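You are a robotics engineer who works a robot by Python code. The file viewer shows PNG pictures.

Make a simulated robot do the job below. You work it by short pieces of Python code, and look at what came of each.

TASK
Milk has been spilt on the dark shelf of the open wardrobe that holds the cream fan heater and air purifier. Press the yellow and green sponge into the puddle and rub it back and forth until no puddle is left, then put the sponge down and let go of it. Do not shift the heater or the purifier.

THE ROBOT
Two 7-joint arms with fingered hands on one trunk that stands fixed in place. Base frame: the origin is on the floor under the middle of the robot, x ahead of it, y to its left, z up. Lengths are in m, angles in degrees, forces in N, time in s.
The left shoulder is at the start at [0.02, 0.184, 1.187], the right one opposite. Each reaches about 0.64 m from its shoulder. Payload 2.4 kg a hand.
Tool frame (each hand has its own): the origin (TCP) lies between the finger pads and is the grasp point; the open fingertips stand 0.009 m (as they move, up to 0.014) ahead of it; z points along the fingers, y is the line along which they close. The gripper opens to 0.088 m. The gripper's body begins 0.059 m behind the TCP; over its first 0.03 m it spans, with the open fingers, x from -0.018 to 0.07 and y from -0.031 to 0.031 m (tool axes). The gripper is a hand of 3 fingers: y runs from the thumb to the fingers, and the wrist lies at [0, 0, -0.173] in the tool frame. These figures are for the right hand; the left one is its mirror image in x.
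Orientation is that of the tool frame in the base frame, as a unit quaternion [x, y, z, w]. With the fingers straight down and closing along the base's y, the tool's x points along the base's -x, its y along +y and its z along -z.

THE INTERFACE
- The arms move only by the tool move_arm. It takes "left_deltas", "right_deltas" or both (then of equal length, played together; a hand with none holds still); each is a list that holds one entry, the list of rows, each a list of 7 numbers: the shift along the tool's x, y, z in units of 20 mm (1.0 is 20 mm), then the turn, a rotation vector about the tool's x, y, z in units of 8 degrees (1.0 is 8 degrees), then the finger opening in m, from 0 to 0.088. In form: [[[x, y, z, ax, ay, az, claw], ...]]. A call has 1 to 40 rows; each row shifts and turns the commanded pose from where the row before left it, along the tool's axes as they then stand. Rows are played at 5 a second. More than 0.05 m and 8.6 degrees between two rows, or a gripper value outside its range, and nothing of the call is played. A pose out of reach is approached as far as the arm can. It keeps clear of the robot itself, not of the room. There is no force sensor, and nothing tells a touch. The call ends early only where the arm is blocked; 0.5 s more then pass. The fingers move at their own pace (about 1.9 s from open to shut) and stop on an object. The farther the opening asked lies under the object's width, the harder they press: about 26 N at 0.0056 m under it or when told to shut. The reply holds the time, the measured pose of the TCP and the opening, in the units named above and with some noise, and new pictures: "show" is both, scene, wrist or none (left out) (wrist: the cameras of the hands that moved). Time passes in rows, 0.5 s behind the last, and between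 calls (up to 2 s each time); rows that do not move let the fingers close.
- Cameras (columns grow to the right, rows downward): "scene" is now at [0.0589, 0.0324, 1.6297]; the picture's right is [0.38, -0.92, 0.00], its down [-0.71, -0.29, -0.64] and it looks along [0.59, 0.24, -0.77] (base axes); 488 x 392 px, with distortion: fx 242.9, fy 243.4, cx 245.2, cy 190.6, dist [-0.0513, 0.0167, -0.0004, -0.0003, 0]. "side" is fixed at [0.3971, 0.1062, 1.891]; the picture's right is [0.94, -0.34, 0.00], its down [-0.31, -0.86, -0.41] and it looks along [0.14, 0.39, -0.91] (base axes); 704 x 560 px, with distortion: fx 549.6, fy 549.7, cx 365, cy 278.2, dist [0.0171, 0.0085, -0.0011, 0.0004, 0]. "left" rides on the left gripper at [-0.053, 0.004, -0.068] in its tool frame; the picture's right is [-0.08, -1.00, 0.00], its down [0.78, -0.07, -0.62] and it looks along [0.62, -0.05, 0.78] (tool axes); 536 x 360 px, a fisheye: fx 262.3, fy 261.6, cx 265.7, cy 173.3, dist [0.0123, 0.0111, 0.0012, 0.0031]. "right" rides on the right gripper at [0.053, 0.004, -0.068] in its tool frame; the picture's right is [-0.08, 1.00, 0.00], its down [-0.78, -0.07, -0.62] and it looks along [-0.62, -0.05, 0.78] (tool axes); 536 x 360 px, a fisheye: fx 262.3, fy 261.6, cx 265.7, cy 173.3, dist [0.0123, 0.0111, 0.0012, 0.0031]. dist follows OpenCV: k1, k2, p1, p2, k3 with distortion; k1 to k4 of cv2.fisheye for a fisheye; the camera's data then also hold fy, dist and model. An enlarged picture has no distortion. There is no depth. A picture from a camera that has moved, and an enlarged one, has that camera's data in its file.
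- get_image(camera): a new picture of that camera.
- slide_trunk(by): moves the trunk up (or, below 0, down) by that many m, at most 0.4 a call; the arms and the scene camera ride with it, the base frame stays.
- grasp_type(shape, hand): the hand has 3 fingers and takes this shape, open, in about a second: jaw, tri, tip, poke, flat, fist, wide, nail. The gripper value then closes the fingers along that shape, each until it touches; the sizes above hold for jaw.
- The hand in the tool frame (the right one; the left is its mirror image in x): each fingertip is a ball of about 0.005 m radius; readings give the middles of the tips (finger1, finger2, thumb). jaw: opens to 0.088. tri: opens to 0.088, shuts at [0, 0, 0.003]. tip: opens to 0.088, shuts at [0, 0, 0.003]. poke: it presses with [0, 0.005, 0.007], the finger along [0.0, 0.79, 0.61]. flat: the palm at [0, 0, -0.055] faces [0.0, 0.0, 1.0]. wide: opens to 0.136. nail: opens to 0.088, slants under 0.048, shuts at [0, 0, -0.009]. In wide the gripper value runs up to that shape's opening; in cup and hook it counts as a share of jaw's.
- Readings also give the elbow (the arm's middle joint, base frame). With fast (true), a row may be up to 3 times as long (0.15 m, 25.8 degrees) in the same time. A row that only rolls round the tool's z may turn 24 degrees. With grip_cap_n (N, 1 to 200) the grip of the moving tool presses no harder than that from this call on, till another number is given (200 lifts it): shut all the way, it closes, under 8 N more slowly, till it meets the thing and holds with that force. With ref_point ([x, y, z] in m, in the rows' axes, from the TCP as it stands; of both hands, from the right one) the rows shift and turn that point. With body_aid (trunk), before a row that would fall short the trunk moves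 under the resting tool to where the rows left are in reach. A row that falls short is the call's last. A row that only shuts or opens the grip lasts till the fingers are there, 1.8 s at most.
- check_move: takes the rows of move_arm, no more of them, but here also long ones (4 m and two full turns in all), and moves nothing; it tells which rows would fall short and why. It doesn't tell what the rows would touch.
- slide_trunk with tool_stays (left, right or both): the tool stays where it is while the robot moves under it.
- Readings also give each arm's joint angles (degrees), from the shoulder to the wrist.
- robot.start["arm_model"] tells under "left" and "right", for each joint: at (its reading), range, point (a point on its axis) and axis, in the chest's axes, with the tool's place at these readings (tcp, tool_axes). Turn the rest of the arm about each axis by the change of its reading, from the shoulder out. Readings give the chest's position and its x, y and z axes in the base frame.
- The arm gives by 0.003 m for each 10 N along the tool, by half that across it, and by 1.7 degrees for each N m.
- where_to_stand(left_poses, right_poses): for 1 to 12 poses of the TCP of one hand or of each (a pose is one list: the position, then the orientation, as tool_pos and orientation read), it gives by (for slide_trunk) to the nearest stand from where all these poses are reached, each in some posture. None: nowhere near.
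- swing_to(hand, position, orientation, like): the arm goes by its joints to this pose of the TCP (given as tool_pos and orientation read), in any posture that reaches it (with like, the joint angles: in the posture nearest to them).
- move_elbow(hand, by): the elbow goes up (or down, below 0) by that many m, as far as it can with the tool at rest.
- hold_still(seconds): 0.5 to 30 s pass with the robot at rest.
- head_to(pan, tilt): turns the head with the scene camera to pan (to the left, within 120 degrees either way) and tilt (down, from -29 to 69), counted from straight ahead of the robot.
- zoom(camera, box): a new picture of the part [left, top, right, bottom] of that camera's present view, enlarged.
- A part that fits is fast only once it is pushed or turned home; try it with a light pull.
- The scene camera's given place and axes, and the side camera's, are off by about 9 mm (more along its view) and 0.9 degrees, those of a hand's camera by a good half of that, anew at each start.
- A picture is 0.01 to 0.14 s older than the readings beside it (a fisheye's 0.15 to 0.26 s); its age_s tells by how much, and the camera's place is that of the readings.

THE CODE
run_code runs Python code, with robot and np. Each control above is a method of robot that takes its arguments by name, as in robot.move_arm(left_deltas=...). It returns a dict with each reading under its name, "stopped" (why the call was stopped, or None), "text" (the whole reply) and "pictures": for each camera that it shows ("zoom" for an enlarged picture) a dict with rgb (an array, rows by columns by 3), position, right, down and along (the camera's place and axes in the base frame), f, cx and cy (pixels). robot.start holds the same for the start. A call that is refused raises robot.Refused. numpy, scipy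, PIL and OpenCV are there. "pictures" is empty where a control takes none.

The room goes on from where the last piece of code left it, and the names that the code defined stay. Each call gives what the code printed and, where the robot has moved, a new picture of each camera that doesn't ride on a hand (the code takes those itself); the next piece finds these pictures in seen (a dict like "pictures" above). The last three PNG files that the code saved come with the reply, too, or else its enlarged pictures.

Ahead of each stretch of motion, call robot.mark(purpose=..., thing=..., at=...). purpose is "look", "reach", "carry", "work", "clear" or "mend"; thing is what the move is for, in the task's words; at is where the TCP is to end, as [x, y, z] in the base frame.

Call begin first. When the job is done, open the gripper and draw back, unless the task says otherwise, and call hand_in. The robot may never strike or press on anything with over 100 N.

Request:
begin()

```text
The code runs in /workdir/runs/start0.
clock: 0.0
left_tool_pos: [0.2124, 0.2923, 1.1456]
left_orientation: [0.0, 1.0, 0.0, 0.0]
left_opening: 0.0881
left_shape: jaw
left_fingertips: [[-0.0078, 0.0488, 0.0026], [0.0081, 0.0489, 0.003], [-0.0003, -0.0496, 0.0029]]
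left_joint angles: [165.3, -19.1, -46.4, 125.5, 27.4, -60.9, 31.2]
left_elbow: [0.0953, 0.1281, 1.4054]
right_tool_pos: [0.3249, 0.0242, 1.1353]
right_orientation: [0.0, 1.0, 0.0, 0.001]
right_opening: 0.0879
right_shape: jaw
right_fingertips: [[0.0077, 0.0491, 0.0045], [-0.0082, 0.0489, 0.0037], [0.0003, -0.0499, 0.0029]]
right_joint angles: [140.3, -5.4, 49.0, 79.0, -27.4, -71.3, -37.1]
right_elbow: [0.1837, -0.1423, 1.3548]
trunk travel left (down, up): [-0.4, 0.43]
chest position: [0.0004, -0.0004, 1.1876]
chest axes: [[1.0, 0.0, -0.0002], [0.0, 1.0, -0.0001], [0.0002, 0.0001, 1.0]]
head pan, tilt: [22.4, 50.2]
at 0 s; pictures: scene, side
```

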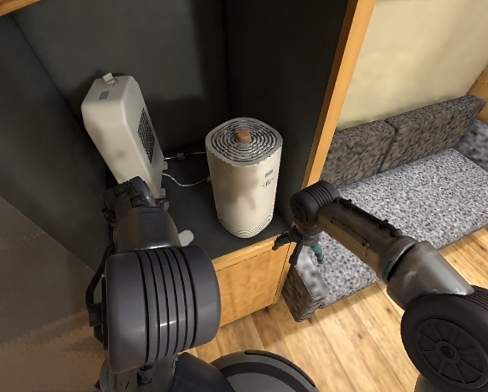

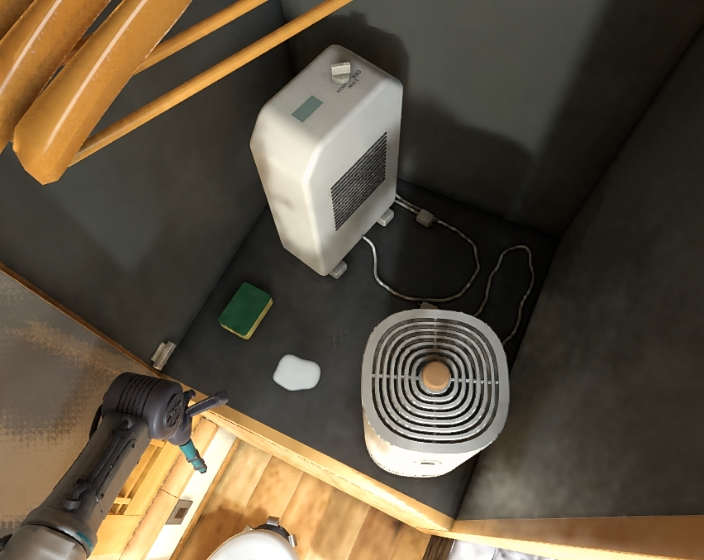

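```python
import json
print(robot.start.keys())
for k,v in robot.start.items():
    if k not in ('pictures','text'): print(k, v)
for k,v in robot.start['pictures'].items():
    print(k,{a:b for a,b in v.items() if a!='rgb'})
z1=robot.zoom(camera='side',box=[190,250,370,420])
z2=robot.zoom(camera='scene',box=[100,150,300,300])
for z in (z1,z2): print({a:b for a,b in z['pictures']['zoom'].items() if a!='rgb'})
```

```text
dict_keys(['stopped', 'text', 'clock', 'left_tool_pos', 'left_orientation', 'left_opening', 'left_shape', 'left_fingertips', 'left_joint angles', 'left_elbow', 'right_tool_pos', 'right_orientation', 'right_opening', 'right_shape', 'right_fingertips', 'right_joint angles', 'right_elbow', 'trunk travel left (down, up)', 'chest position', 'chest axes', 'head pan, tilt', 'pictures', 'arm_model'])
stopped None
clock 0.0
left_tool_pos [0.2124, 0.2923, 1.1456]
left_orientation [0.0, 1.0, 0.0, 0.0]
left_opening 0.0881
left_shape jaw
left_fingertips [[-0.0078, 0.0488, 0.0026], [0.0081, 0.0489, 0.003], [-0.0003, -0.0496, 0.0029]]
left_joint angles [165.3, -19.1, -46.4, 125.5, 27.4, -60.9, 31.2]
left_elbow [0.0953, 0.1281, 1.4054]
right_tool_pos [0.3249, 0.0242, 1.1353]
right_orientation [0.0, 1.0, 0.0, 0.001]
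right_opening 0.0879
right_shape jaw
right_fingertips [[0.0077, 0.0491, 0.0045], [-0.0082, 0.0489, 0.0037], [0.0003, -0.0499, 0.0029]]
right_joint angles [140.3, -5.4, 49.0, 79.0, -27.4, -71.3, -37.1]
right_elbow [0.1837, -0.1423, 1.3548]
trunk travel left (down, up) [-0.4, 0.43]
chest position [0.0004, -0.0004, 1.1876]
chest axes [[1.0, 0.0, -0.0002], [0.0, 1.0, -0.0001], [0.0002, 0.0001, 1.0]]
head pan, tilt [22.4, 50.2]
arm_model {'left': {'at': [165.28, -19.09, -46.38, 125.49, 27.42, -60.86, 31.24], 'range': [[-66.0, 170.0], [-23.0, 147.0], [-147.0, 147.0], [2.0, 144.0], [-164.0, 164.0], [-115.0, 115.0], [-172.0, 172.0]], 'point': [[0.0197, 0.1231, 0.0002], [0.0197, 0.1843, 0.0002], [0.037, 0.1608, 0.0658], [0.0962, 0.1239, 0.2203], [0.1444, 0.1801, 0.2062], [0.2124, 0.2923, 0.1331], [0.2124, 0.2923, 0.0781]], 'axis': [[0.0, -1.0, -0.0001], [-0.9673, 0.0, 0.2538], [-0.2399, 0.3271, -0.914], [-0.6429, 0.6519, 0.402], [-0.453, -0.7469, 0.4868], [0.8551, -0.5185, 0.0003], [-0.0004, -0.0001, 1.0]], 'slides': [False, False, False, False, False, False, False], 'tcp': [0.2124, 0.2923, -0.0399], 'tool_axes': [[-1.0, -0.0001, -0.0004], [-0.0001, 1.0, 0.0001], [0.0004, 0.0001, -1.0]]}, 'right': {'at': [140.28, -5.38, 48.96, 79.05, -27.36, -71.29, -37.14], 'range': [[-66.0, 170.0], [-23.0, 147.0], [-147.0, 147.0], [2.0, 144.0], [-164.0, 164.0], [-115.0, 115.0], [-172.0, 172.0]], 'point': [[0.0197, -0.1232, 0.0002], [0.0197, -0.1844, 0.0002], [0.0654, -0.1777, 0.0552], [0.184, -0.1423, 0.171], [0.2385, -0.0903, 0.1705], [0.3244, 0.0231, 0.1225], [0.3245, 0.0231, 0.0675]], 'axis': [[0.0, -1.0, -0.0001], [0.7693, 0.0, -0.6389], [0.6361, 0.0937, 0.7659], [-0.6195, 0.6537, 0.4346], [0.5725, 0.755, -0.3197], [0.797, -0.6039, 0.001], [0.0015, 0.0003, -1.0]], 'slides': [False, False, False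, False, False, False, False], 'tcp': [0.3247, 0.0231, -0.0506], 'tool_axes': [[-1.0, 0.0002, -0.0015], [0.0002, 1.0, 0.0003], [0.0015, 0.0003, -1.0]]}}
scene {'position': array([0.0589, 0.0324, 1.6297]), 'right': array([ 0.3808, -0.9247,  0.    ]), 'down': array([-0.7105, -0.2926, -0.64  ]), 'along': array([ 0.5918,  0.2437, -0.7684]), 'f': 242.9, 'cx': 245.2, 'cy': 190.6, 'fy': 243.4, 'dist': array([-0.0513,  0.0167, -0.0004, -0.0003,  0.    ]), 'model': 'radial', 'age_s': 0.03}
right {'position': array([0.2714, 0.0272, 1.2038]), 'right': array([ 8.400e-02,  9.965e-01, -2.000e-04]), 'down': array([ 0.7814, -0.0657,  0.6206]), 'along': array([ 0.6184, -0.0523, -0.7842]), 'f': 262.3, 'cx': 265.7, 'cy': 173.3, 'fy': 261.6, 'dist': array([0.0123, 0.0111, 0.0012, 0.0031]), 'model': 'fisheye', 'age_s': 0.185}
left {'position': array([0.2664, 0.2971, 1.2143]), 'right': array([ 8.580e-02, -9.963e-01, -3.000e-04]), 'down': array([-0.7812, -0.0675,  0.6206]), 'along': array([-0.6183, -0.0531, -0.7842]), 'f': 262.3, 'cx': 265.7, 'cy': 173.3, 'fy': 261.6, 'dist': array([0.0123, 0.0111, 0.0012, 0.0031]), 'model': 'fisheye', 'age_s': 0.249}
side {'position': array([0.3971, 0.1062, 1.891 ]), 'right': array([ 0.9411, -0.3381,  0.    ]), 'down': array([-0.3082, -0.8579, -0.411 ]), 'along': array([ 0.139 ,  0.3868, -0.9116]), 'f': 549.6, 'cx': 365.0, 'cy': 278.2, 'fy': 549.7, 'dist': array([ 0.0171,  0.0085, -0.0011,  0.0004,  0.    ]), 'model': 'radial', 'age_s': 0.029}
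{'position': array([0.3971, 0.1062, 1.891 ]), 'right': array([ 0.9411, -0.3381,  0.    ]), 'down': array([-0.3082, -0.8579, -0.411 ]), 'along': array([ 0.139 ,  0.3868, -0.9116]), 'f': 1822.1, 'cx': 633.3, 'cy': 93.2, 'age_s': 0.029}
{'position': array([0.0589, 0.0324, 1.6297]), 'right': array([ 0.3808, -0.9247,  0.    ]), 'down': array([-0.7105, -0.2926, -0.64  ]), 'along': array([ 0.5918,  0.2437, -0.7684]), 'f': 580.3, 'cx': 355.3, 'cy': 111.2, 'age_s': 0.03}
at 0 s; pictures: 002_zoom.png, 003_zoom.png
```

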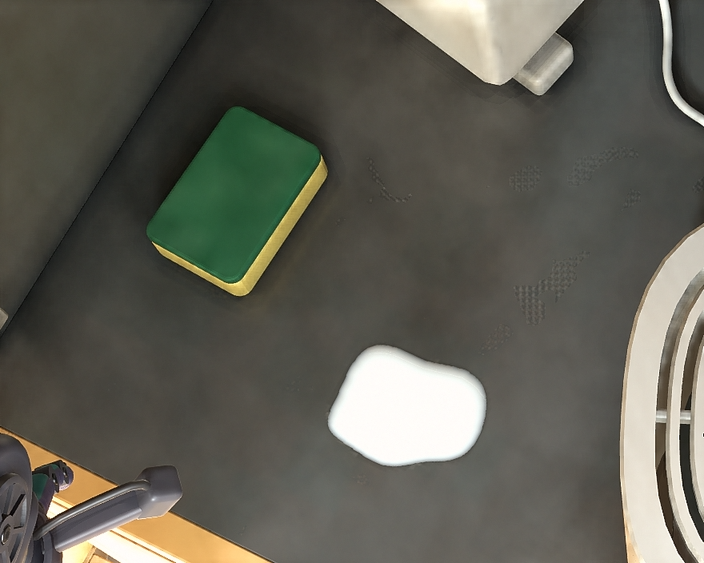

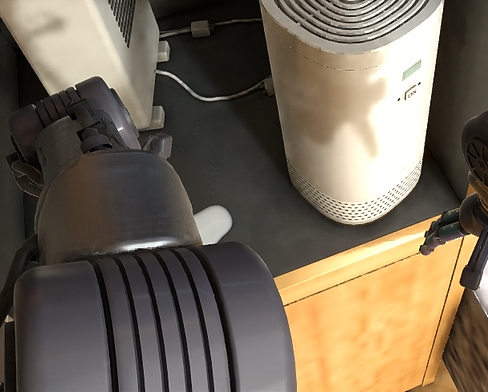

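```python
import cv2
from PIL import Image
from scipy.spatial.transform import Rotation as R
def ray(p,u,v):
    fx=p['f']; fy=p.get('fy',fx)
    K=np.array([[fx,0,p['cx']],[0,fy,p['cy']],[0,0,1.]])
    pt=np.array([[[u,v]]],float)
    if 'dist' in p and p.get('model')=='fisheye':
        x,y=cv2.fisheye.undistortPoints(pt,K,np.array(p['dist'],float))[0,0]
    elif 'dist' in p:
        x,y=cv2.undistortPoints(pt,K,np.array(p['dist'],float))[0,0]
    else:
        x,y=(u-p['cx'])/fx,(v-p['cy'])/fy
    d=np.array(p['along'])+x*np.array(p['right'])+y*np.array(p['down'])
    return np.array(p['position'],float),d/np.linalg.norm(d)
def onz(p,u,v,z):
    o,d=ray(p,u,v); return o+d*(z-o[2])/d[2]
def tri(*obs):
    A=np.zeros((3,3));b=np.zeros(3);rs=[]
    for p,u,v in obs:
        o,d=ray(p,u,v);M=np.eye(3)-np.outer(d,d);A+=M;b+=M@o;rs.append((o,M))
    X=np.linalg.solve(A,b)
    return X.round(4),[round(float(np.linalg.norm(M@(X-o))),4) for o,M in rs]
def proj(p,X):
    X=np.atleast_2d(X)-np.array(p['position'])
    c=np.stack([X@p['right'],X@p['down'],X@p['along']],1)
    fx=p['f']; fy=p.get('fy',fx)
    K=np.array([[fx,0,p['cx']],[0,fy,p['cy']],[0,0,1.]])
    if 'dist' in p and p.get('model')=='fisheye':
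        return cv2.fisheye.projectPoints(c[None],np.zeros(3),np.zeros(3),K,np.array(p['dist'],float))[0][0]
    return cv2.projectPoints(c,np.zeros(3),np.zeros(3),K,np.array(p.get('dist',np.zeros(5)),float))[0][:,0]
def zm(cam,box):
    return robot.zoom(camera=cam,box=box)['pictures']['zoom']
def save(p,name,s=1):
    im=Image.fromarray(p['rgb'] if isinstance(p,dict) else p)
    if s!=1: im=im.resize((int(im.width*s),int(im.height*s)),Image.LANCZOS)
    im.save(name)
S0=robot.start['pictures']
Z1=z1['pictures']['zoom']
a=zm('side',[300,170,460,310]); b=zm('scene',[140,135,225,215]); 
save(a,'a.png');save(b,'b.png',1.5)
save(np.vstack([S0['left']['rgb'],S0['right']['rgb']]),'c.png',1.3)
print(b['rgb'].shape)
```

```text
(392, 488, 3)
at 0 s; pictures: a.png, b.png, c.png
```

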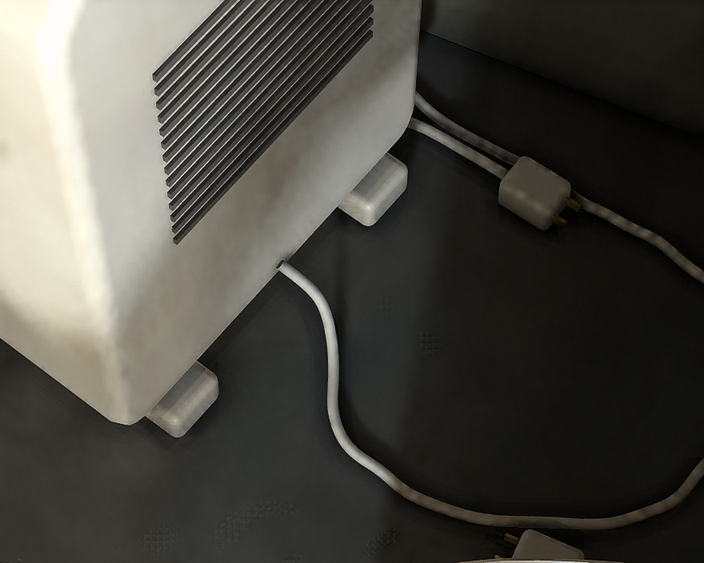

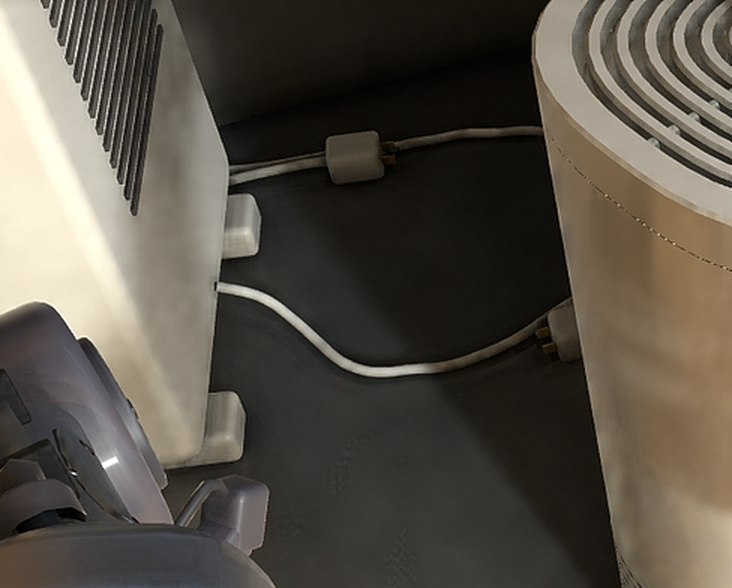

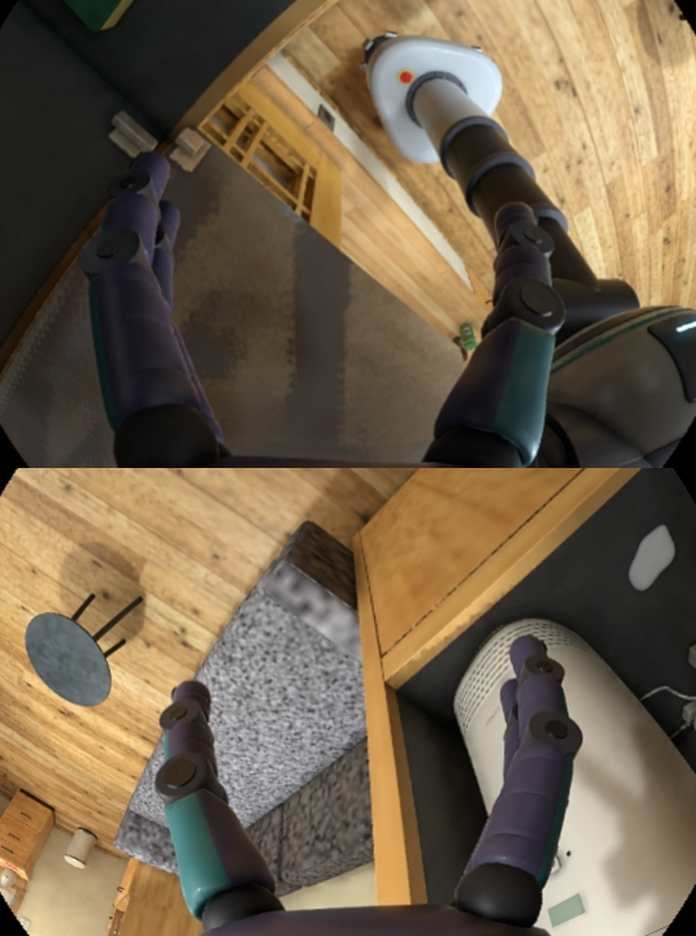

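```python
s=1/1.5
print('plug top',tri((a,537,187),(b,354*s,153*s)))
print('cord exit',tri((a,281,264),(b,217*s,286*s)))
print('grille low corner',tri((a,176,242),(b,134*s,213*s)))
print('foot near, bottom corner',tri((a,178,436),(b,241*s,460*s)))
print('foot far',tri((a,370,225),(b,256*s,256*s)))
print('purifier knob',tri((S0['side'],436,375),(S0['scene'],244,135)))
print('heater knob',tri((S0['side'],341,72),(S0['scene'],108,78)))
print('puddle', tri((Z1,408,408),(S0['right'],652/1.3,(557-468)/1.3)))
zr=zm('right',[450,10,536,120]); zl=zm('left',[0,0,180,150])
save(zr,'a.png');save(zl,'b.png')
```

```text
plug top (array([0.7249, 0.6316, 0.87  ]), [0.0001, 0.0001])
cord exit (array([0.5757, 0.6216, 0.8959]), [0.0011, 0.0011])
grille low corner (array([0.5115, 0.583 , 1.0245]), [0.0026, 0.0026])
foot near, bottom corner (array([0.5003, 0.5682, 0.8495]), [0.0008, 0.0008])
foot far (array([0.6368, 0.6499, 0.8524]), [0.0006, 0.0006])
purifier knob (array([0.5346, 0.2329, 1.2365]), [0.0011, 0.0011])
heater knob (array([0.5617, 0.6764, 1.2984]), [0.0049, 0.0049])
puddle (array([0.358 , 0.4004, 0.8692]), [0.0076, 0.0076])
at 0 s; pictures: a.png, b.png
```

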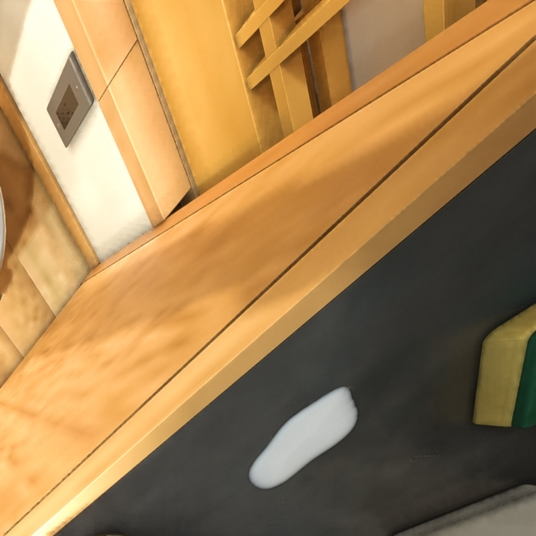

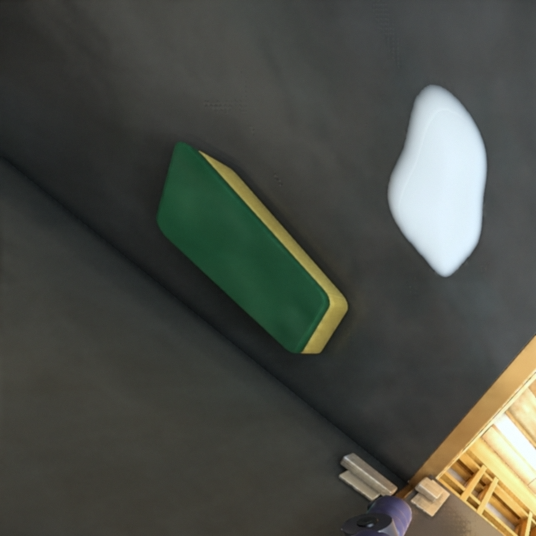

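```python
for z in (zl,zr): print({k:v for k,v in z.items() if k!='rgb'})
# sponge top corners
print('far-left',tri((Z1,235,105),(zl,156,221)))
print('far-right',tri((Z1,323,152),(zl,180,141)))
print('near-right',tri((Z1,236,285),(zl,331,301)))
print('near-left',tri((Z1,144,234),(zl,298,355)))
print('near-right bottom',tri((Z1,243,297),(zl,350,305)))
print('puddle', tri((Z1,408,408),(zl,438,180)), tri((Z1,408,408),(zr,305,437)),tri((zl,438,180),(zr,305,437)))
for zz in (0.85,0.86):
  print(zz)
  for n,(u,v) in dict(front_left=(162,369),front_mid=(300,452),front_right=(452,518),back_right=(558,238),back_mid=(410,180),left_mid=(265,208),pud=(297,372),foot=(338,278)).items():
    print(n,onz(S0['side'],u,v,zz).round(3))
```

```text
{'position': array([0.2664, 0.2971, 1.2143]), 'right': array([ 8.580e-02, -9.963e-01, -3.000e-04]), 'down': array([-0.7812, -0.0675,  0.6206]), 'along': array([-0.6183, -0.0531, -0.7842]), 'f': 261.2, 'cx': 559.9, 'cy': 559.9, 'age_s': 0.249}
{'position': array([0.2714, 0.0272, 1.2038]), 'right': array([ 8.400e-02,  9.965e-01, -2.000e-04]), 'down': array([ 0.7814, -0.0657,  0.6206]), 'along': array([ 0.6184, -0.0523, -0.7842]), 'f': 282.4, 'cx': -69.7, 'cy': 605.3, 'age_s': 0.185}
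far-left (array([0.32  , 0.5972, 0.9089]), [0.0038, 0.0038])
far-right (array([0.3594, 0.5557, 0.9027]), [0.0057, 0.0057])
near-right (array([0.2894, 0.4966, 0.8934]), [0.0056, 0.0056])
near-left (array([0.249 , 0.5365, 0.9075]), [0.0048, 0.0048])
near-right bottom (array([0.289 , 0.4999, 0.8617]), [0.0047, 0.0047])
puddle (array([0.3651, 0.4006, 0.8659]), [0.0018, 0.0018]) (array([0.3563, 0.4002, 0.8714]), [0.0095, 0.0095]) (array([0.3532, 0.3969, 0.8804]), [0.0076, 0.0076])
0.85
front_left [0.122 0.499 0.85 ]
front_mid [0.328 0.262 0.85 ]
front_right [0.543 0.068 0.85 ]
back_right [0.977 0.497 0.85 ]
back_mid [0.734 0.742 0.85 ]
left_mid [0.406 0.782 0.85 ]
pud [0.365 0.405 0.85 ]
foot [0.503 0.567 0.85 ]
0.86
front_left [0.125 0.496 0.86 ]
front_mid [0.328 0.26  0.86 ]
front_right [0.542 0.069 0.86 ]
back_right [0.971 0.493 0.86 ]
back_mid [0.73  0.736 0.86 ]
left_mid [0.406 0.775 0.86 ]
pud [0.366 0.403 0.86 ]
foot [0.502 0.563 0.86 ]
at 0 s; pictures: none, as the robot has not moved
```

```python
L0=S0['left']
print('door bottom edge', [onz(L0,u/1.3,v/1.3,0.85).round(3) for u,v in [(205,140),(300,212),(340,250),(460,355)]])
print('wall/floor', [onz(zl,u,v,0.86).round(3) for u,v in [(0,157),(200,320),(405,480)]])
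print('front edge', [onz(zl,u,v,0.86).round(3) for u,v in [(410,480),(535,338)]])
print('wall/floor side', [onz(Z1,u,v,0.86).round(3) for u,v in [(212,3),(5,325)]])
print('heater', [onz(S0['side'],u,v,0.875).round(3) for u,v in [(322,275),(283,248)]])
print('purifier top', [onz(S0['side'],u,v,1.225).round(3) for u,v in [(362,378),(375,325),(435,310),(500,335),(508,385),(490,440),(430,453),(372,432)]])
for zz in (0.885,0.895):
    C=np.array([onz(Z1,u,v,zz) for u,v in [(234,103),(325,152),(236,287),(143,235)]]);print(C.round(3),C.mean(0).round(4),np.linalg.norm(C-np.roll(C,1,0),axis=1).round(4))
    C=np.array([onz(zl,u,v,zz) for u,v in [(154,223),(179,139),(333,301),(298,357)]]);print(C.round(3),C.mean(0).round(4),np.linalg.norm(C-np.roll(C,1,0),axis=1).round(4))
def ori(yaw,tilt):
    return R.from_euler('z',yaw,degrees=True)*R.from_euler('y',-tilt,degrees=True)*R.from_quat([0,1,0,0])
print(ori(41,25).as_matrix().round(3))
for t in (0,15,25):
    q=ori(41,t).as_quat().tolist()
    print(t,robot.where_to_stand(left_poses=[[0.305,0.548,0.875]+q,[0.365,0.40,0.87]+q,[0.42,0.44,0.87]+q,[0.32,0.36,0.87]+q])['text'])
```

```text
door bottom edge [array([0.096, 0.453, 0.85 ]), array([-0.004,  0.335,  0.85 ]), array([-0.067,  0.276,  0.85 ]), array([-0.365, -0.012,  0.85 ])]
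wall/floor [array([0.348, 0.742, 0.86 ]), array([0.261, 0.659, 0.86 ]), array([0.11, 0.5 , 0.86])]
front edge [array([0.11 , 0.493, 0.86 ]), array([0.276, 0.324, 0.86 ])]
wall/floor side [array([0.324, 0.693, 0.86 ]), array([0.157, 0.528, 0.86 ])]
heater [array([0.472, 0.574, 0.875]), array([0.415, 0.66 , 0.875])]
purifier top [array([0.45 , 0.263, 1.225]), array([0.488, 0.323, 1.225]), array([0.569, 0.316, 1.225]), array([0.633, 0.256, 1.225]), array([0.614, 0.195, 1.225]), array([0.566, 0.144, 1.225]), array([0.494, 0.154, 1.225]), array([0.439, 0.199, 1.225])]
[[0.321 0.609 0.885]
 [0.364 0.559 0.885]
 [0.293 0.495 0.885]
 [0.25  0.544 0.885]] [0.307  0.5518 0.885 ] [0.096  0.0656 0.0959 0.0655]
[[0.32  0.626 0.885]
 [0.362 0.576 0.885]
 [0.286 0.504 0.885]
 [0.241 0.557 0.885]] [0.3019 0.5656 0.885 ] [0.1047 0.0656 0.1043 0.069 ]
[[0.322 0.604 0.895]
 [0.365 0.555 0.895]
 [0.294 0.491 0.895]
 [0.251 0.54  0.895]] [0.3079 0.5473 0.895 ] [0.0951 0.0649 0.0949 0.0649]
[[0.318 0.616 0.895]
 [0.359 0.567 0.895]
 [0.285 0.498 0.895]
 [0.242 0.549 0.895]] [0.3009 0.5574 0.895 ] [0.1015 0.0636 0.1012 0.0669]
[[-0.684 -0.656  0.319]
 [-0.595  0.755  0.277]
 [-0.423  0.    -0.906]]
0 by: None
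15 by: -0.1
25 by: -0.1
at 0 s; pictures: scene, side
```

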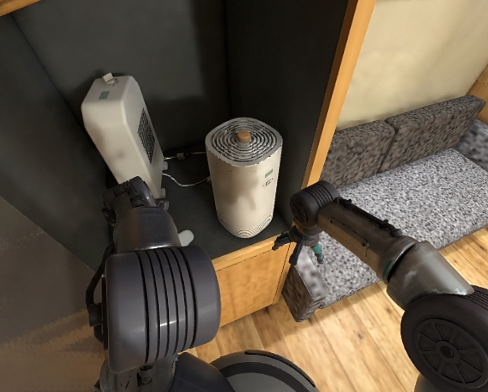

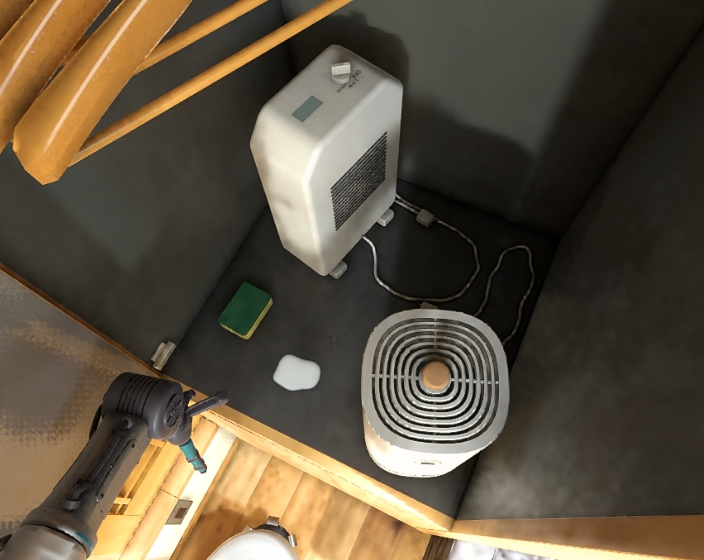

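```python
from scipy.spatial.transform import Slerp
def rows_from(p0,R0,poses):
    rows=[];p=np.array(p0,float);Rr=R0
    for (p1,R1,g) in poses:
        d=Rr.inv().apply(np.array(p1)-p)/0.02
        w=np.degrees((Rr.inv()*R1).as_rotvec())/8
        rows.append([*map(float,d),*map(float,w),float(g)]);p=np.array(p1,float);Rr=R1
    return rows
cur_p=np.array(robot.start['left_tool_pos']);cur_R=R.from_quat(robot.start['left_orientation'])
for t in (20,25,30):
    Rg=ori(41.5,t); G=np.array([0.305,0.55,0.878]); pre=G+np.array([-0.02,-0.02,0.10])
    rows=rows_from(cur_p,cur_R,[(pre,Rg,0.088),(G,Rg,0.088),([0.365,0.40,0.875],Rg,0.088),([0.42,0.45,0.875],Rg,0.088),([0.32,0.36,0.875],Rg,0.088)])
    r=robot.check_move(left_deltas=[rows]);print(t,r)
```

```text
20 {'stopped': None, 'text': 'every row is in reach\nleft fingertips at the last pose, as now bent (base frame): [[0.294, 0.402, 0.876], [0.283, 0.392, 0.87], [0.354, 0.323, 0.873]]', 'every row is in reach': '', 'left fingertips at the last pose, as now bent (base frame)': [[0.294, 0.402, 0.876], [0.283, 0.392, 0.87], [0.354, 0.323, 0.873]], 'pictures': {}}
25 {'stopped': None, 'text': 'every row is in reach\nleft fingertips at the last pose, as now bent (base frame): [[0.294, 0.402, 0.877], [0.283, 0.393, 0.87], [0.354, 0.324, 0.873]]', 'every row is in reach': '', 'left fingertips at the last pose, as now bent (base frame)': [[0.294, 0.402, 0.877], [0.283, 0.393, 0.87], [0.354, 0.324, 0.873]], 'pictures': {}}
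30 {'stopped': None, 'text': 'every row is in reach\nleft fingertips at the last pose, as now bent (base frame): [[0.294, 0.402, 0.877], [0.284, 0.393, 0.869], [0.355, 0.324, 0.873]]', 'every row is in reach': '', 'left fingertips at the last pose, as now bent (base frame)': [[0.294, 0.402, 0.877], [0.284, 0.393, 0.869], [0.355, 0.324, 0.873]], 'pictures': {}}
at 0 s; pictures: scene, side
```

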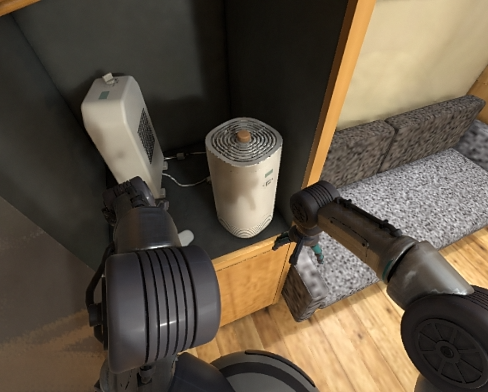

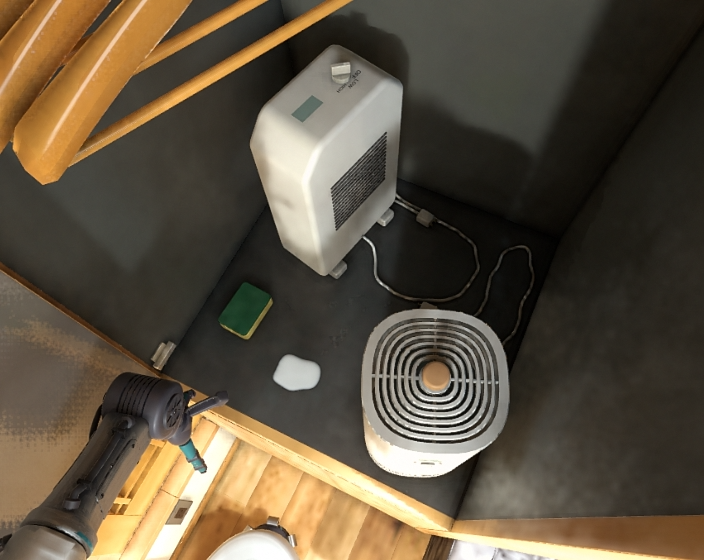

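```python
AM=robot.start['arm_model']['left']
def fk(q,chest=np.array([0.0004,-0.0004,1.1876])):
    Rr=np.eye(3);t=np.zeros(3);pts=[];axs=[]
    for i in range(7):
        p=Rr@np.array(AM['point'][i])+t;a=Rr@np.array(AM['axis'][i]);a/=np.linalg.norm(a)
        pts.append(p+chest);axs.append(a)
        Q=R.from_rotvec(a*np.radians(q[i]-AM['at'][i])).as_matrix()
        Rr=Q@Rr;t=Q@(t-p)+p
    return Rr@np.array(AM['tcp'])+t+chest,R.from_matrix(Rr@np.array(AM['tool_axes']).T),np.array(pts),np.array(axs)
def ik(q,p,Rt):
    q=np.array(q,float);lo,hi=np.array(AM['range']).T
    for _ in range(50):
        P,Rc,pts,axs=fk(q)
        e=np.r_[p-P,(Rt*Rc.inv()).as_rotvec()]
        if np.linalg.norm(e)<1e-5:break
        J=np.vstack([np.cross(axs,P-pts).T,axs.T])
        q=np.clip(q+np.degrees(J.T@np.linalg.solve(J@J.T+1e-6*np.eye(6),e)),lo,hi)
    return q
nw=np.array([0.71,-0.704,0]);W0=np.array([0.118,0.498,0])
wd=lambda p:float((np.array(p)-W0)@nw)
Rg=ori(41.5,20);G=np.array([0.305,0.55,0.878])
pre=G-Rg.apply([0,0,0.10])
q=AM['at'];sl=Slerp([0,1],R.concatenate([cur_R,Rg]))
for s_ in np.linspace(0,1,9):
    q=ik(q,cur_p+(pre-cur_p)*s_,sl(s_));P,_,pts,_=fk(q);print(P.round(3),q.round(0),pts[3].round(3),round(wd(pts[3]),3),round(wd(pts[5]),3))
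for p in (G,np.array([0.365,0.40,0.875])):
    q=ik(q,p,Rg);P,_,pts,_=fk(q);print(P.round(3),q.round(0),pts[3].round(3),round(wd(pts[3]),3),round(wd(pts[5]),3))
```

```text
[0.212 0.292 1.146] [165. -19. -46. 126.  28. -60.  31.] [0.097 0.124 1.408] 0.248 0.212
[0.221 0.322 1.124] [161. -12. -49. 125.  30. -52.  31.] [0.115 0.152 1.407] 0.242 0.194
[0.229 0.351 1.102] [156.  -5. -50. 123.  33. -45.  31.] [0.131 0.182 1.401] 0.232 0.177
[0.238 0.38  1.08 ] [153.   2. -51. 119.  36. -39.  30.] [0.144 0.213 1.392] 0.219 0.161
[0.246 0.41  1.059] [149.   9. -51. 115.  40. -34.  31.] [0.154 0.243 1.379] 0.205 0.145
[0.254 0.439 1.037] [145.  17. -50. 109.  43. -30.  31.] [0.162 0.271 1.362] 0.191 0.131
[0.263 0.469 1.015] [141.  23. -49. 102.  46. -27.  32.] [0.167 0.297 1.341] 0.176 0.116
[0.271 0.498 0.994] [135.  30. -47.  94.  48. -26.  35.] [0.172 0.319 1.316] 0.164 0.103
[0.279 0.527 0.972] [128.  36. -44.  84.  50. -25.  38.] [0.176 0.338 1.287] 0.154 0.09
[0.305 0.55  0.878] [ 96.  43. -26.  55.  52. -28.  46.] [0.188 0.356 1.183] 0.149 0.092
[0.365 0.4   0.875] [106.  19. -20.  83.  67.  -9.  45.] [0.241 0.272 1.225] 0.246 0.24
at 0 s; pictures: none, as the robot has not moved
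```

```python
cur_g=0.088
def seg(p0,R0,p1,R1,g0,g1,n,ease=True):
    sl=Slerp([0,1],R.concatenate([R0,R1]));out=[]
    for i in range(1,n+1):
        s=i/n
        if ease: s=0.5*s+0.5*(3*s*s-2*s**3)
        s=min(s,1.0)
        out.append((np.array(p0)+(np.array(p1)-np.array(p0))*s,sl(s),g0+(g1-g0)*s))
    return out
log=[]
def play(poses,show='wrist',**kw):
    global cur_p,cur_R,cur_g
    rows=rows_from(cur_p,cur_R,poses)
    r=robot.move_arm(left_deltas=[rows],show=show,**kw)
    cur_p,cur_R,cur_g=np.array(poses[-1][0],float),poses[-1][1],poses[-1][2]
    log.append(r)
    m=np.array(r['left_tool_pos']);Rm=R.from_quat(r['left_orientation'])
    print('stopped',r['stopped'],'t',r['clock'],'cmd',cur_p.round(4),'meas',m,'err',(m-cur_p).round(4),'rot err',np.degrees((cur_R.inv()*Rm).as_rotvec()).round(2))
    print(' open',r['left_opening'],'tips',r['left_fingertips'],'q',r['left_joint angles'],'elbow',r['left_elbow'],'wall',round(wd(r['left_elbow']),3),'chest',r['chest position'])
    return r
mid=np.array([0.268,0.475,1.02])
robot.mark(purpose='reach',thing='yellow and green sponge',at=mid.tolist())
r=play(seg(cur_p,cur_R,mid,Rg,0.088,0.088,9))
P1=robot.get_image(camera='left')['pictures']['left']
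save(P1,'a.png',1.6)
```

```text
stopped None t 2.3 cmd [0.268 0.475 1.02 ] meas [0.2671 0.4771 1.0184] err [-0.0009  0.0021 -0.0016] rot err [ 0.24 -0.11  0.06]
 open 0.0881 tips [[-0.0078, 0.0488, 0.0026], [0.0081, 0.0489, 0.003], [-0.0003, -0.0496, 0.0029]] q [143.0, 24.1, -48.0, 104.3, 50.6, -20.8, 36.9] elbow [0.1607, 0.2989, 1.3427] wall 0.17 chest [0.0003, -0.0003, 1.1876]
at 2 s; pictures: scene, side, a.png
```

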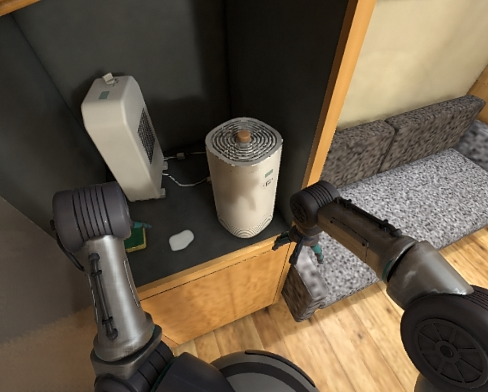

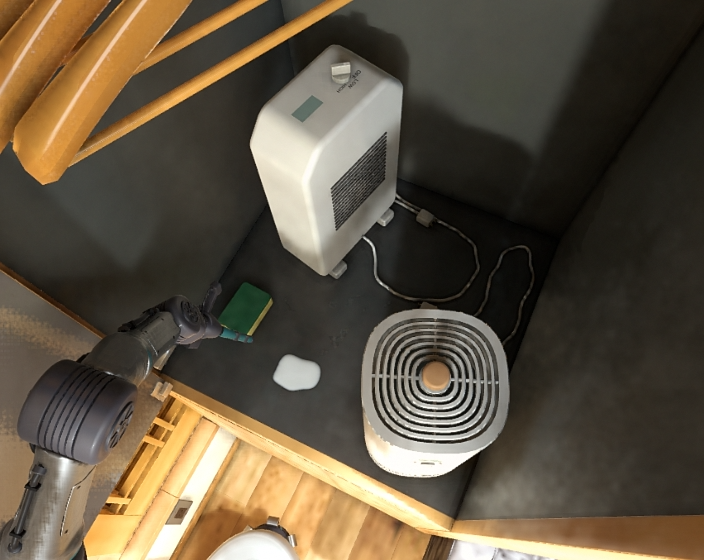

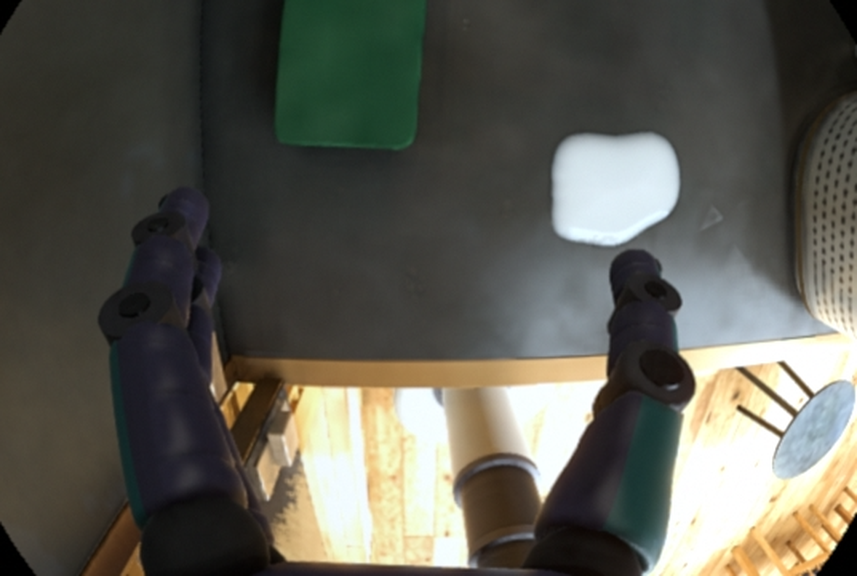

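```python
h1=zm('left',[140,0,450,170]); s1=zm('scene',[110,205,210,275]); d1=zm('side',[180,265,330,400])
save(h1,'a.png',1.5);save(s1,'b.png',1.5);save(d1,'c.png')
print(h1['rgb'].shape,{k:v for k,v in h1.items() if k!='rgb'})
```

```text
(536, 536, 3) {'position': array([0.2843, 0.4973, 1.0991]), 'right': array([ 0.7191, -0.6943,  0.0302]), 'down': array([-0.6662, -0.6764,  0.314 ]), 'along': array([-0.1976, -0.2459, -0.9489]), 'f': 331.6, 'cx': 202.6, 'cy': 427.0, 'age_s': 0.245}
at 2 s; pictures: a.png, b.png, c.png
```

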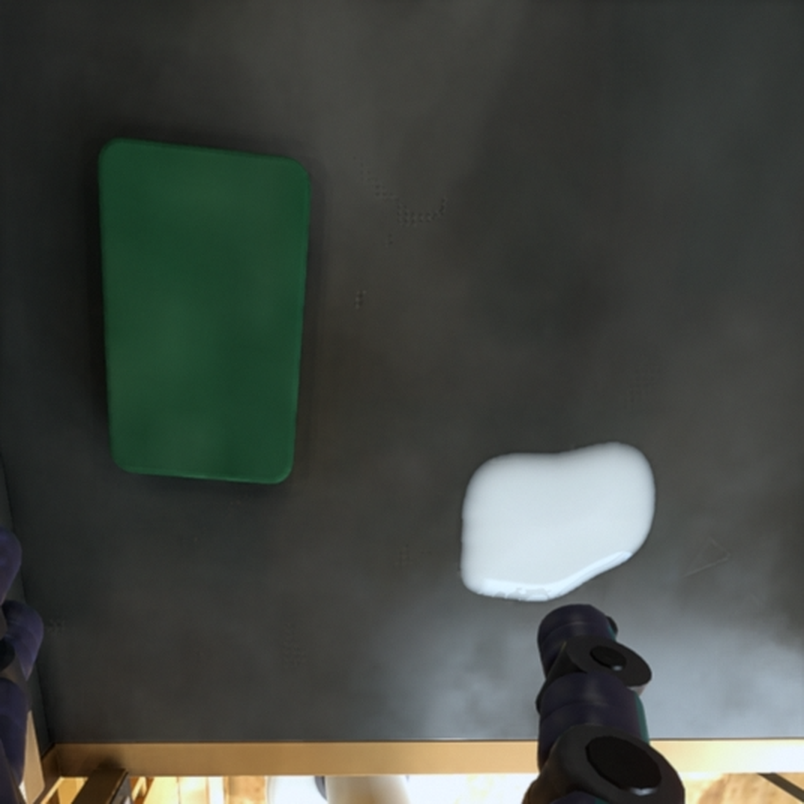

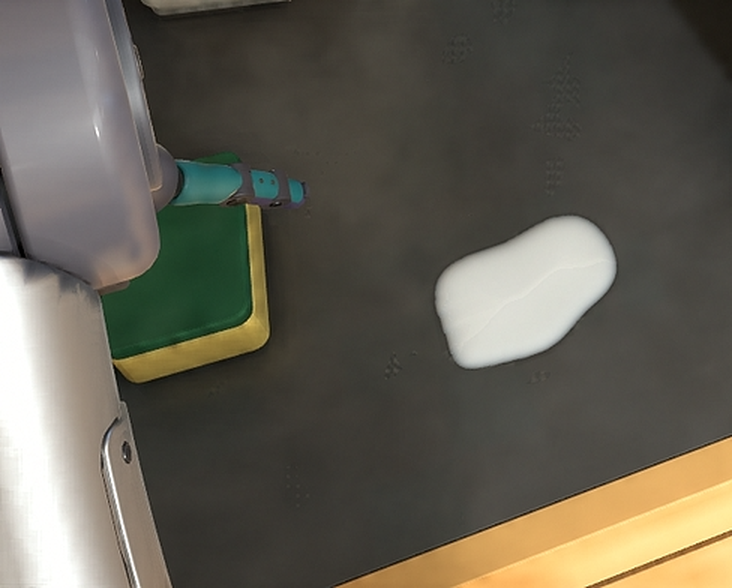

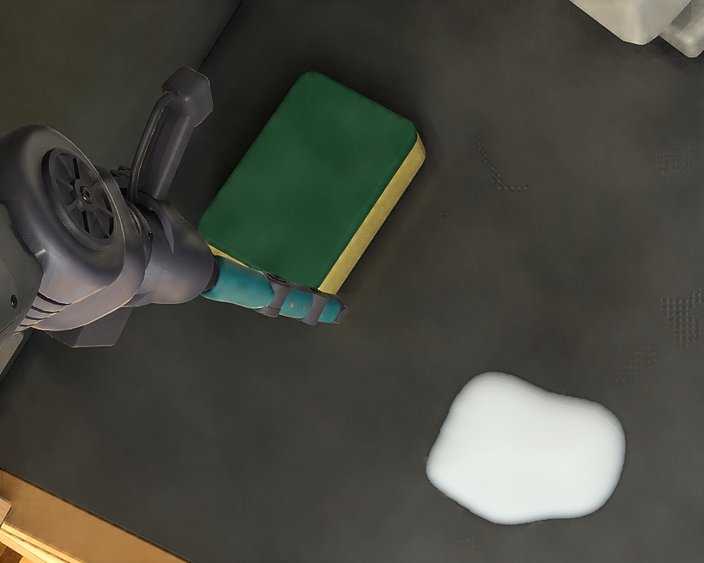

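```python
from scipy.optimize import least_squares
for zz in (0.88,0.885,0.89,0.895,0.90):
    C=np.array([onz(h1,u/1.5,v/1.5,zz) for u,v in [(97,135),(311,159),(291,486),(111,472)]]);e=(C[0]+C[1]-C[2]-C[3])
    print(zz,C.mean(0).round(4),np.linalg.norm(C-np.roll(C,1,0),axis=1).round(4),np.degrees(np.arctan2(e[1],e[0])).round(1))
def blob(p,seed,th=130):
    g=p['rgb'].min(2);m=(g>th).astype(np.uint8);n,lab=cv2.connectedComponents(m)
    mm=(lab==lab[int(seed[1]),int(seed[0])]).astype(np.uint8)
    c=max(cv2.findContours(mm,cv2.RETR_EXTERNAL,cv2.CHAIN_APPROX_NONE)[0],key=len)[:,0].astype(float)
    return c
def cen(p,c,z=0.86):
    W=np.array([onz(p,u,v,z) for u,v in c]);M=cv2.moments((W[:,:2]*1000).astype(np.float32))
    X=np.array([M['m10']/M['m00']/1000,M['m01']/M['m00']/1000,z]);return proj(p,X)[0],X,M['m00'],W
pc={}
for n,p,sd in [('h1',h1,(370,345)),('s1',s1,(350,195)),('d1',d1,(525,450)),('zl',zl,(438,180)),('zr',zr,(305,437))]:
    c=blob(p,sd,140);uv,X,A,W=cen(p,c);pc[n]=(p,*uv);print(n,uv.round(1),X.round(4),round(A))
print(tri(pc['h1'],pc['zl']),tri(pc['h1'],pc['d1']),tri(pc['h1'],pc['s1']),tri(pc['d1'],pc['s1']))
rr=log[-1];Tp=np.array(rr['left_tool_pos']);TR=R.from_quat(rr['left_orientation'])
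th=Tp+TR.apply(rr['left_fingertips'][2])
print('thumb',th,proj(d1,th),proj(s1,th)*1.5,proj(h1,th)*1.5, proj(P1,[Tp+TR.apply(t) for t in rr['left_fingertips']])*1.6)
```

```text
0.88 [0.2987 0.558  0.88  ] [0.1101 0.0739 0.1101 0.0745] 41.7
0.885 [0.2983 0.5566 0.885 ] [0.1076 0.0722 0.1076 0.0728] 41.7
0.89 [0.298  0.5552 0.89  ] [0.1051 0.0705 0.1051 0.0711] 41.7
0.895 [0.2977 0.5539 0.895 ] [0.1026 0.0688 0.1026 0.0694] 41.7
0.9 [0.2974 0.5525 0.9   ] [0.1001 0.0672 0.1001 0.0677] 41.7
h1 [368.8 350.3] [0.3596 0.3934 0.86  ] 5074
s1 [350.1 193.1] [0.355  0.3993 0.86  ] 4675
d1 [525.2 452.4] [0.3641 0.4001 0.86  ] 4538
zl [440.7 193.3] [0.3604 0.4034 0.86  ] 4917
zr [300.6 442.3] [0.3549 0.416  0.86  ] 4610
(array([0.3561, 0.3992, 0.8735]), [0.0007, 0.0007]) (array([0.3612, 0.397 , 0.8653]), [0.0035, 0.0035]) (array([0.3552, 0.3965, 0.8662]), [0.0024, 0.0024]) (array([0.3629, 0.407 , 0.8407]), [0.0015, 0.0015])
thumb [0.30084199 0.44071066 1.01595985] [[299.14152437 311.85484801]] [[291.37117846 181.68755011]] [[574.29478716 646.89259247]] [[194.78179075 224.14543714]
 [210.45927993 281.10283174]
 [634.8681767  282.22556993]]
at 2 s; pictures: none, as the robot has not moved
```

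```python
h2=zm('left',[80,90,450,230]); 
im=h2['rgb'].copy()
im=cv2.resize(im,None,fx=2.5,fy=2.5,interpolation=cv2.INTER_CUBIC)
im=(255*(im/255.)**0.55).astype(np.uint8)
for t in rr['left_fingertips']:
    X=Tp+TR.apply(t);u,v=(proj(h2,X)[0]+0.5)*2.5-0.5;dd=(X-h2['position'])@h2['along']
    cv2.circle(im,(int(u),int(v)),int(2.5*h2['f']*0.005/dd),(255,255,0),1);print(u,v)
save(im,'a.png');print(im.shape)
rt=np.array(rr['right_tool_pos']);rR=R.from_quat(rr['right_orientation'])
s2=zm('scene',[260,215,340,280]);im=s2['rgb'].copy()
for t in rr['right_fingertips']:
    X=rt+rR.apply(t);u,v=proj(s2,X)[0];cv2.circle(im,(int(u),int(v)),3,(255,255,0),1);print(u,v)
save(im,'b.png',1.5)
```

```text
205.47724874343854 612.6894992450564
245.94974841077362 728.638959153425
1090.0242425909898 730.8414308034817
(1340, 1340, 3)
75.00003388705599 181.38879558385213
88.6609430780959 145.75756670168096
339.7938784018354 256.5523908511509
at 2 s; pictures: a.png, b.png
```

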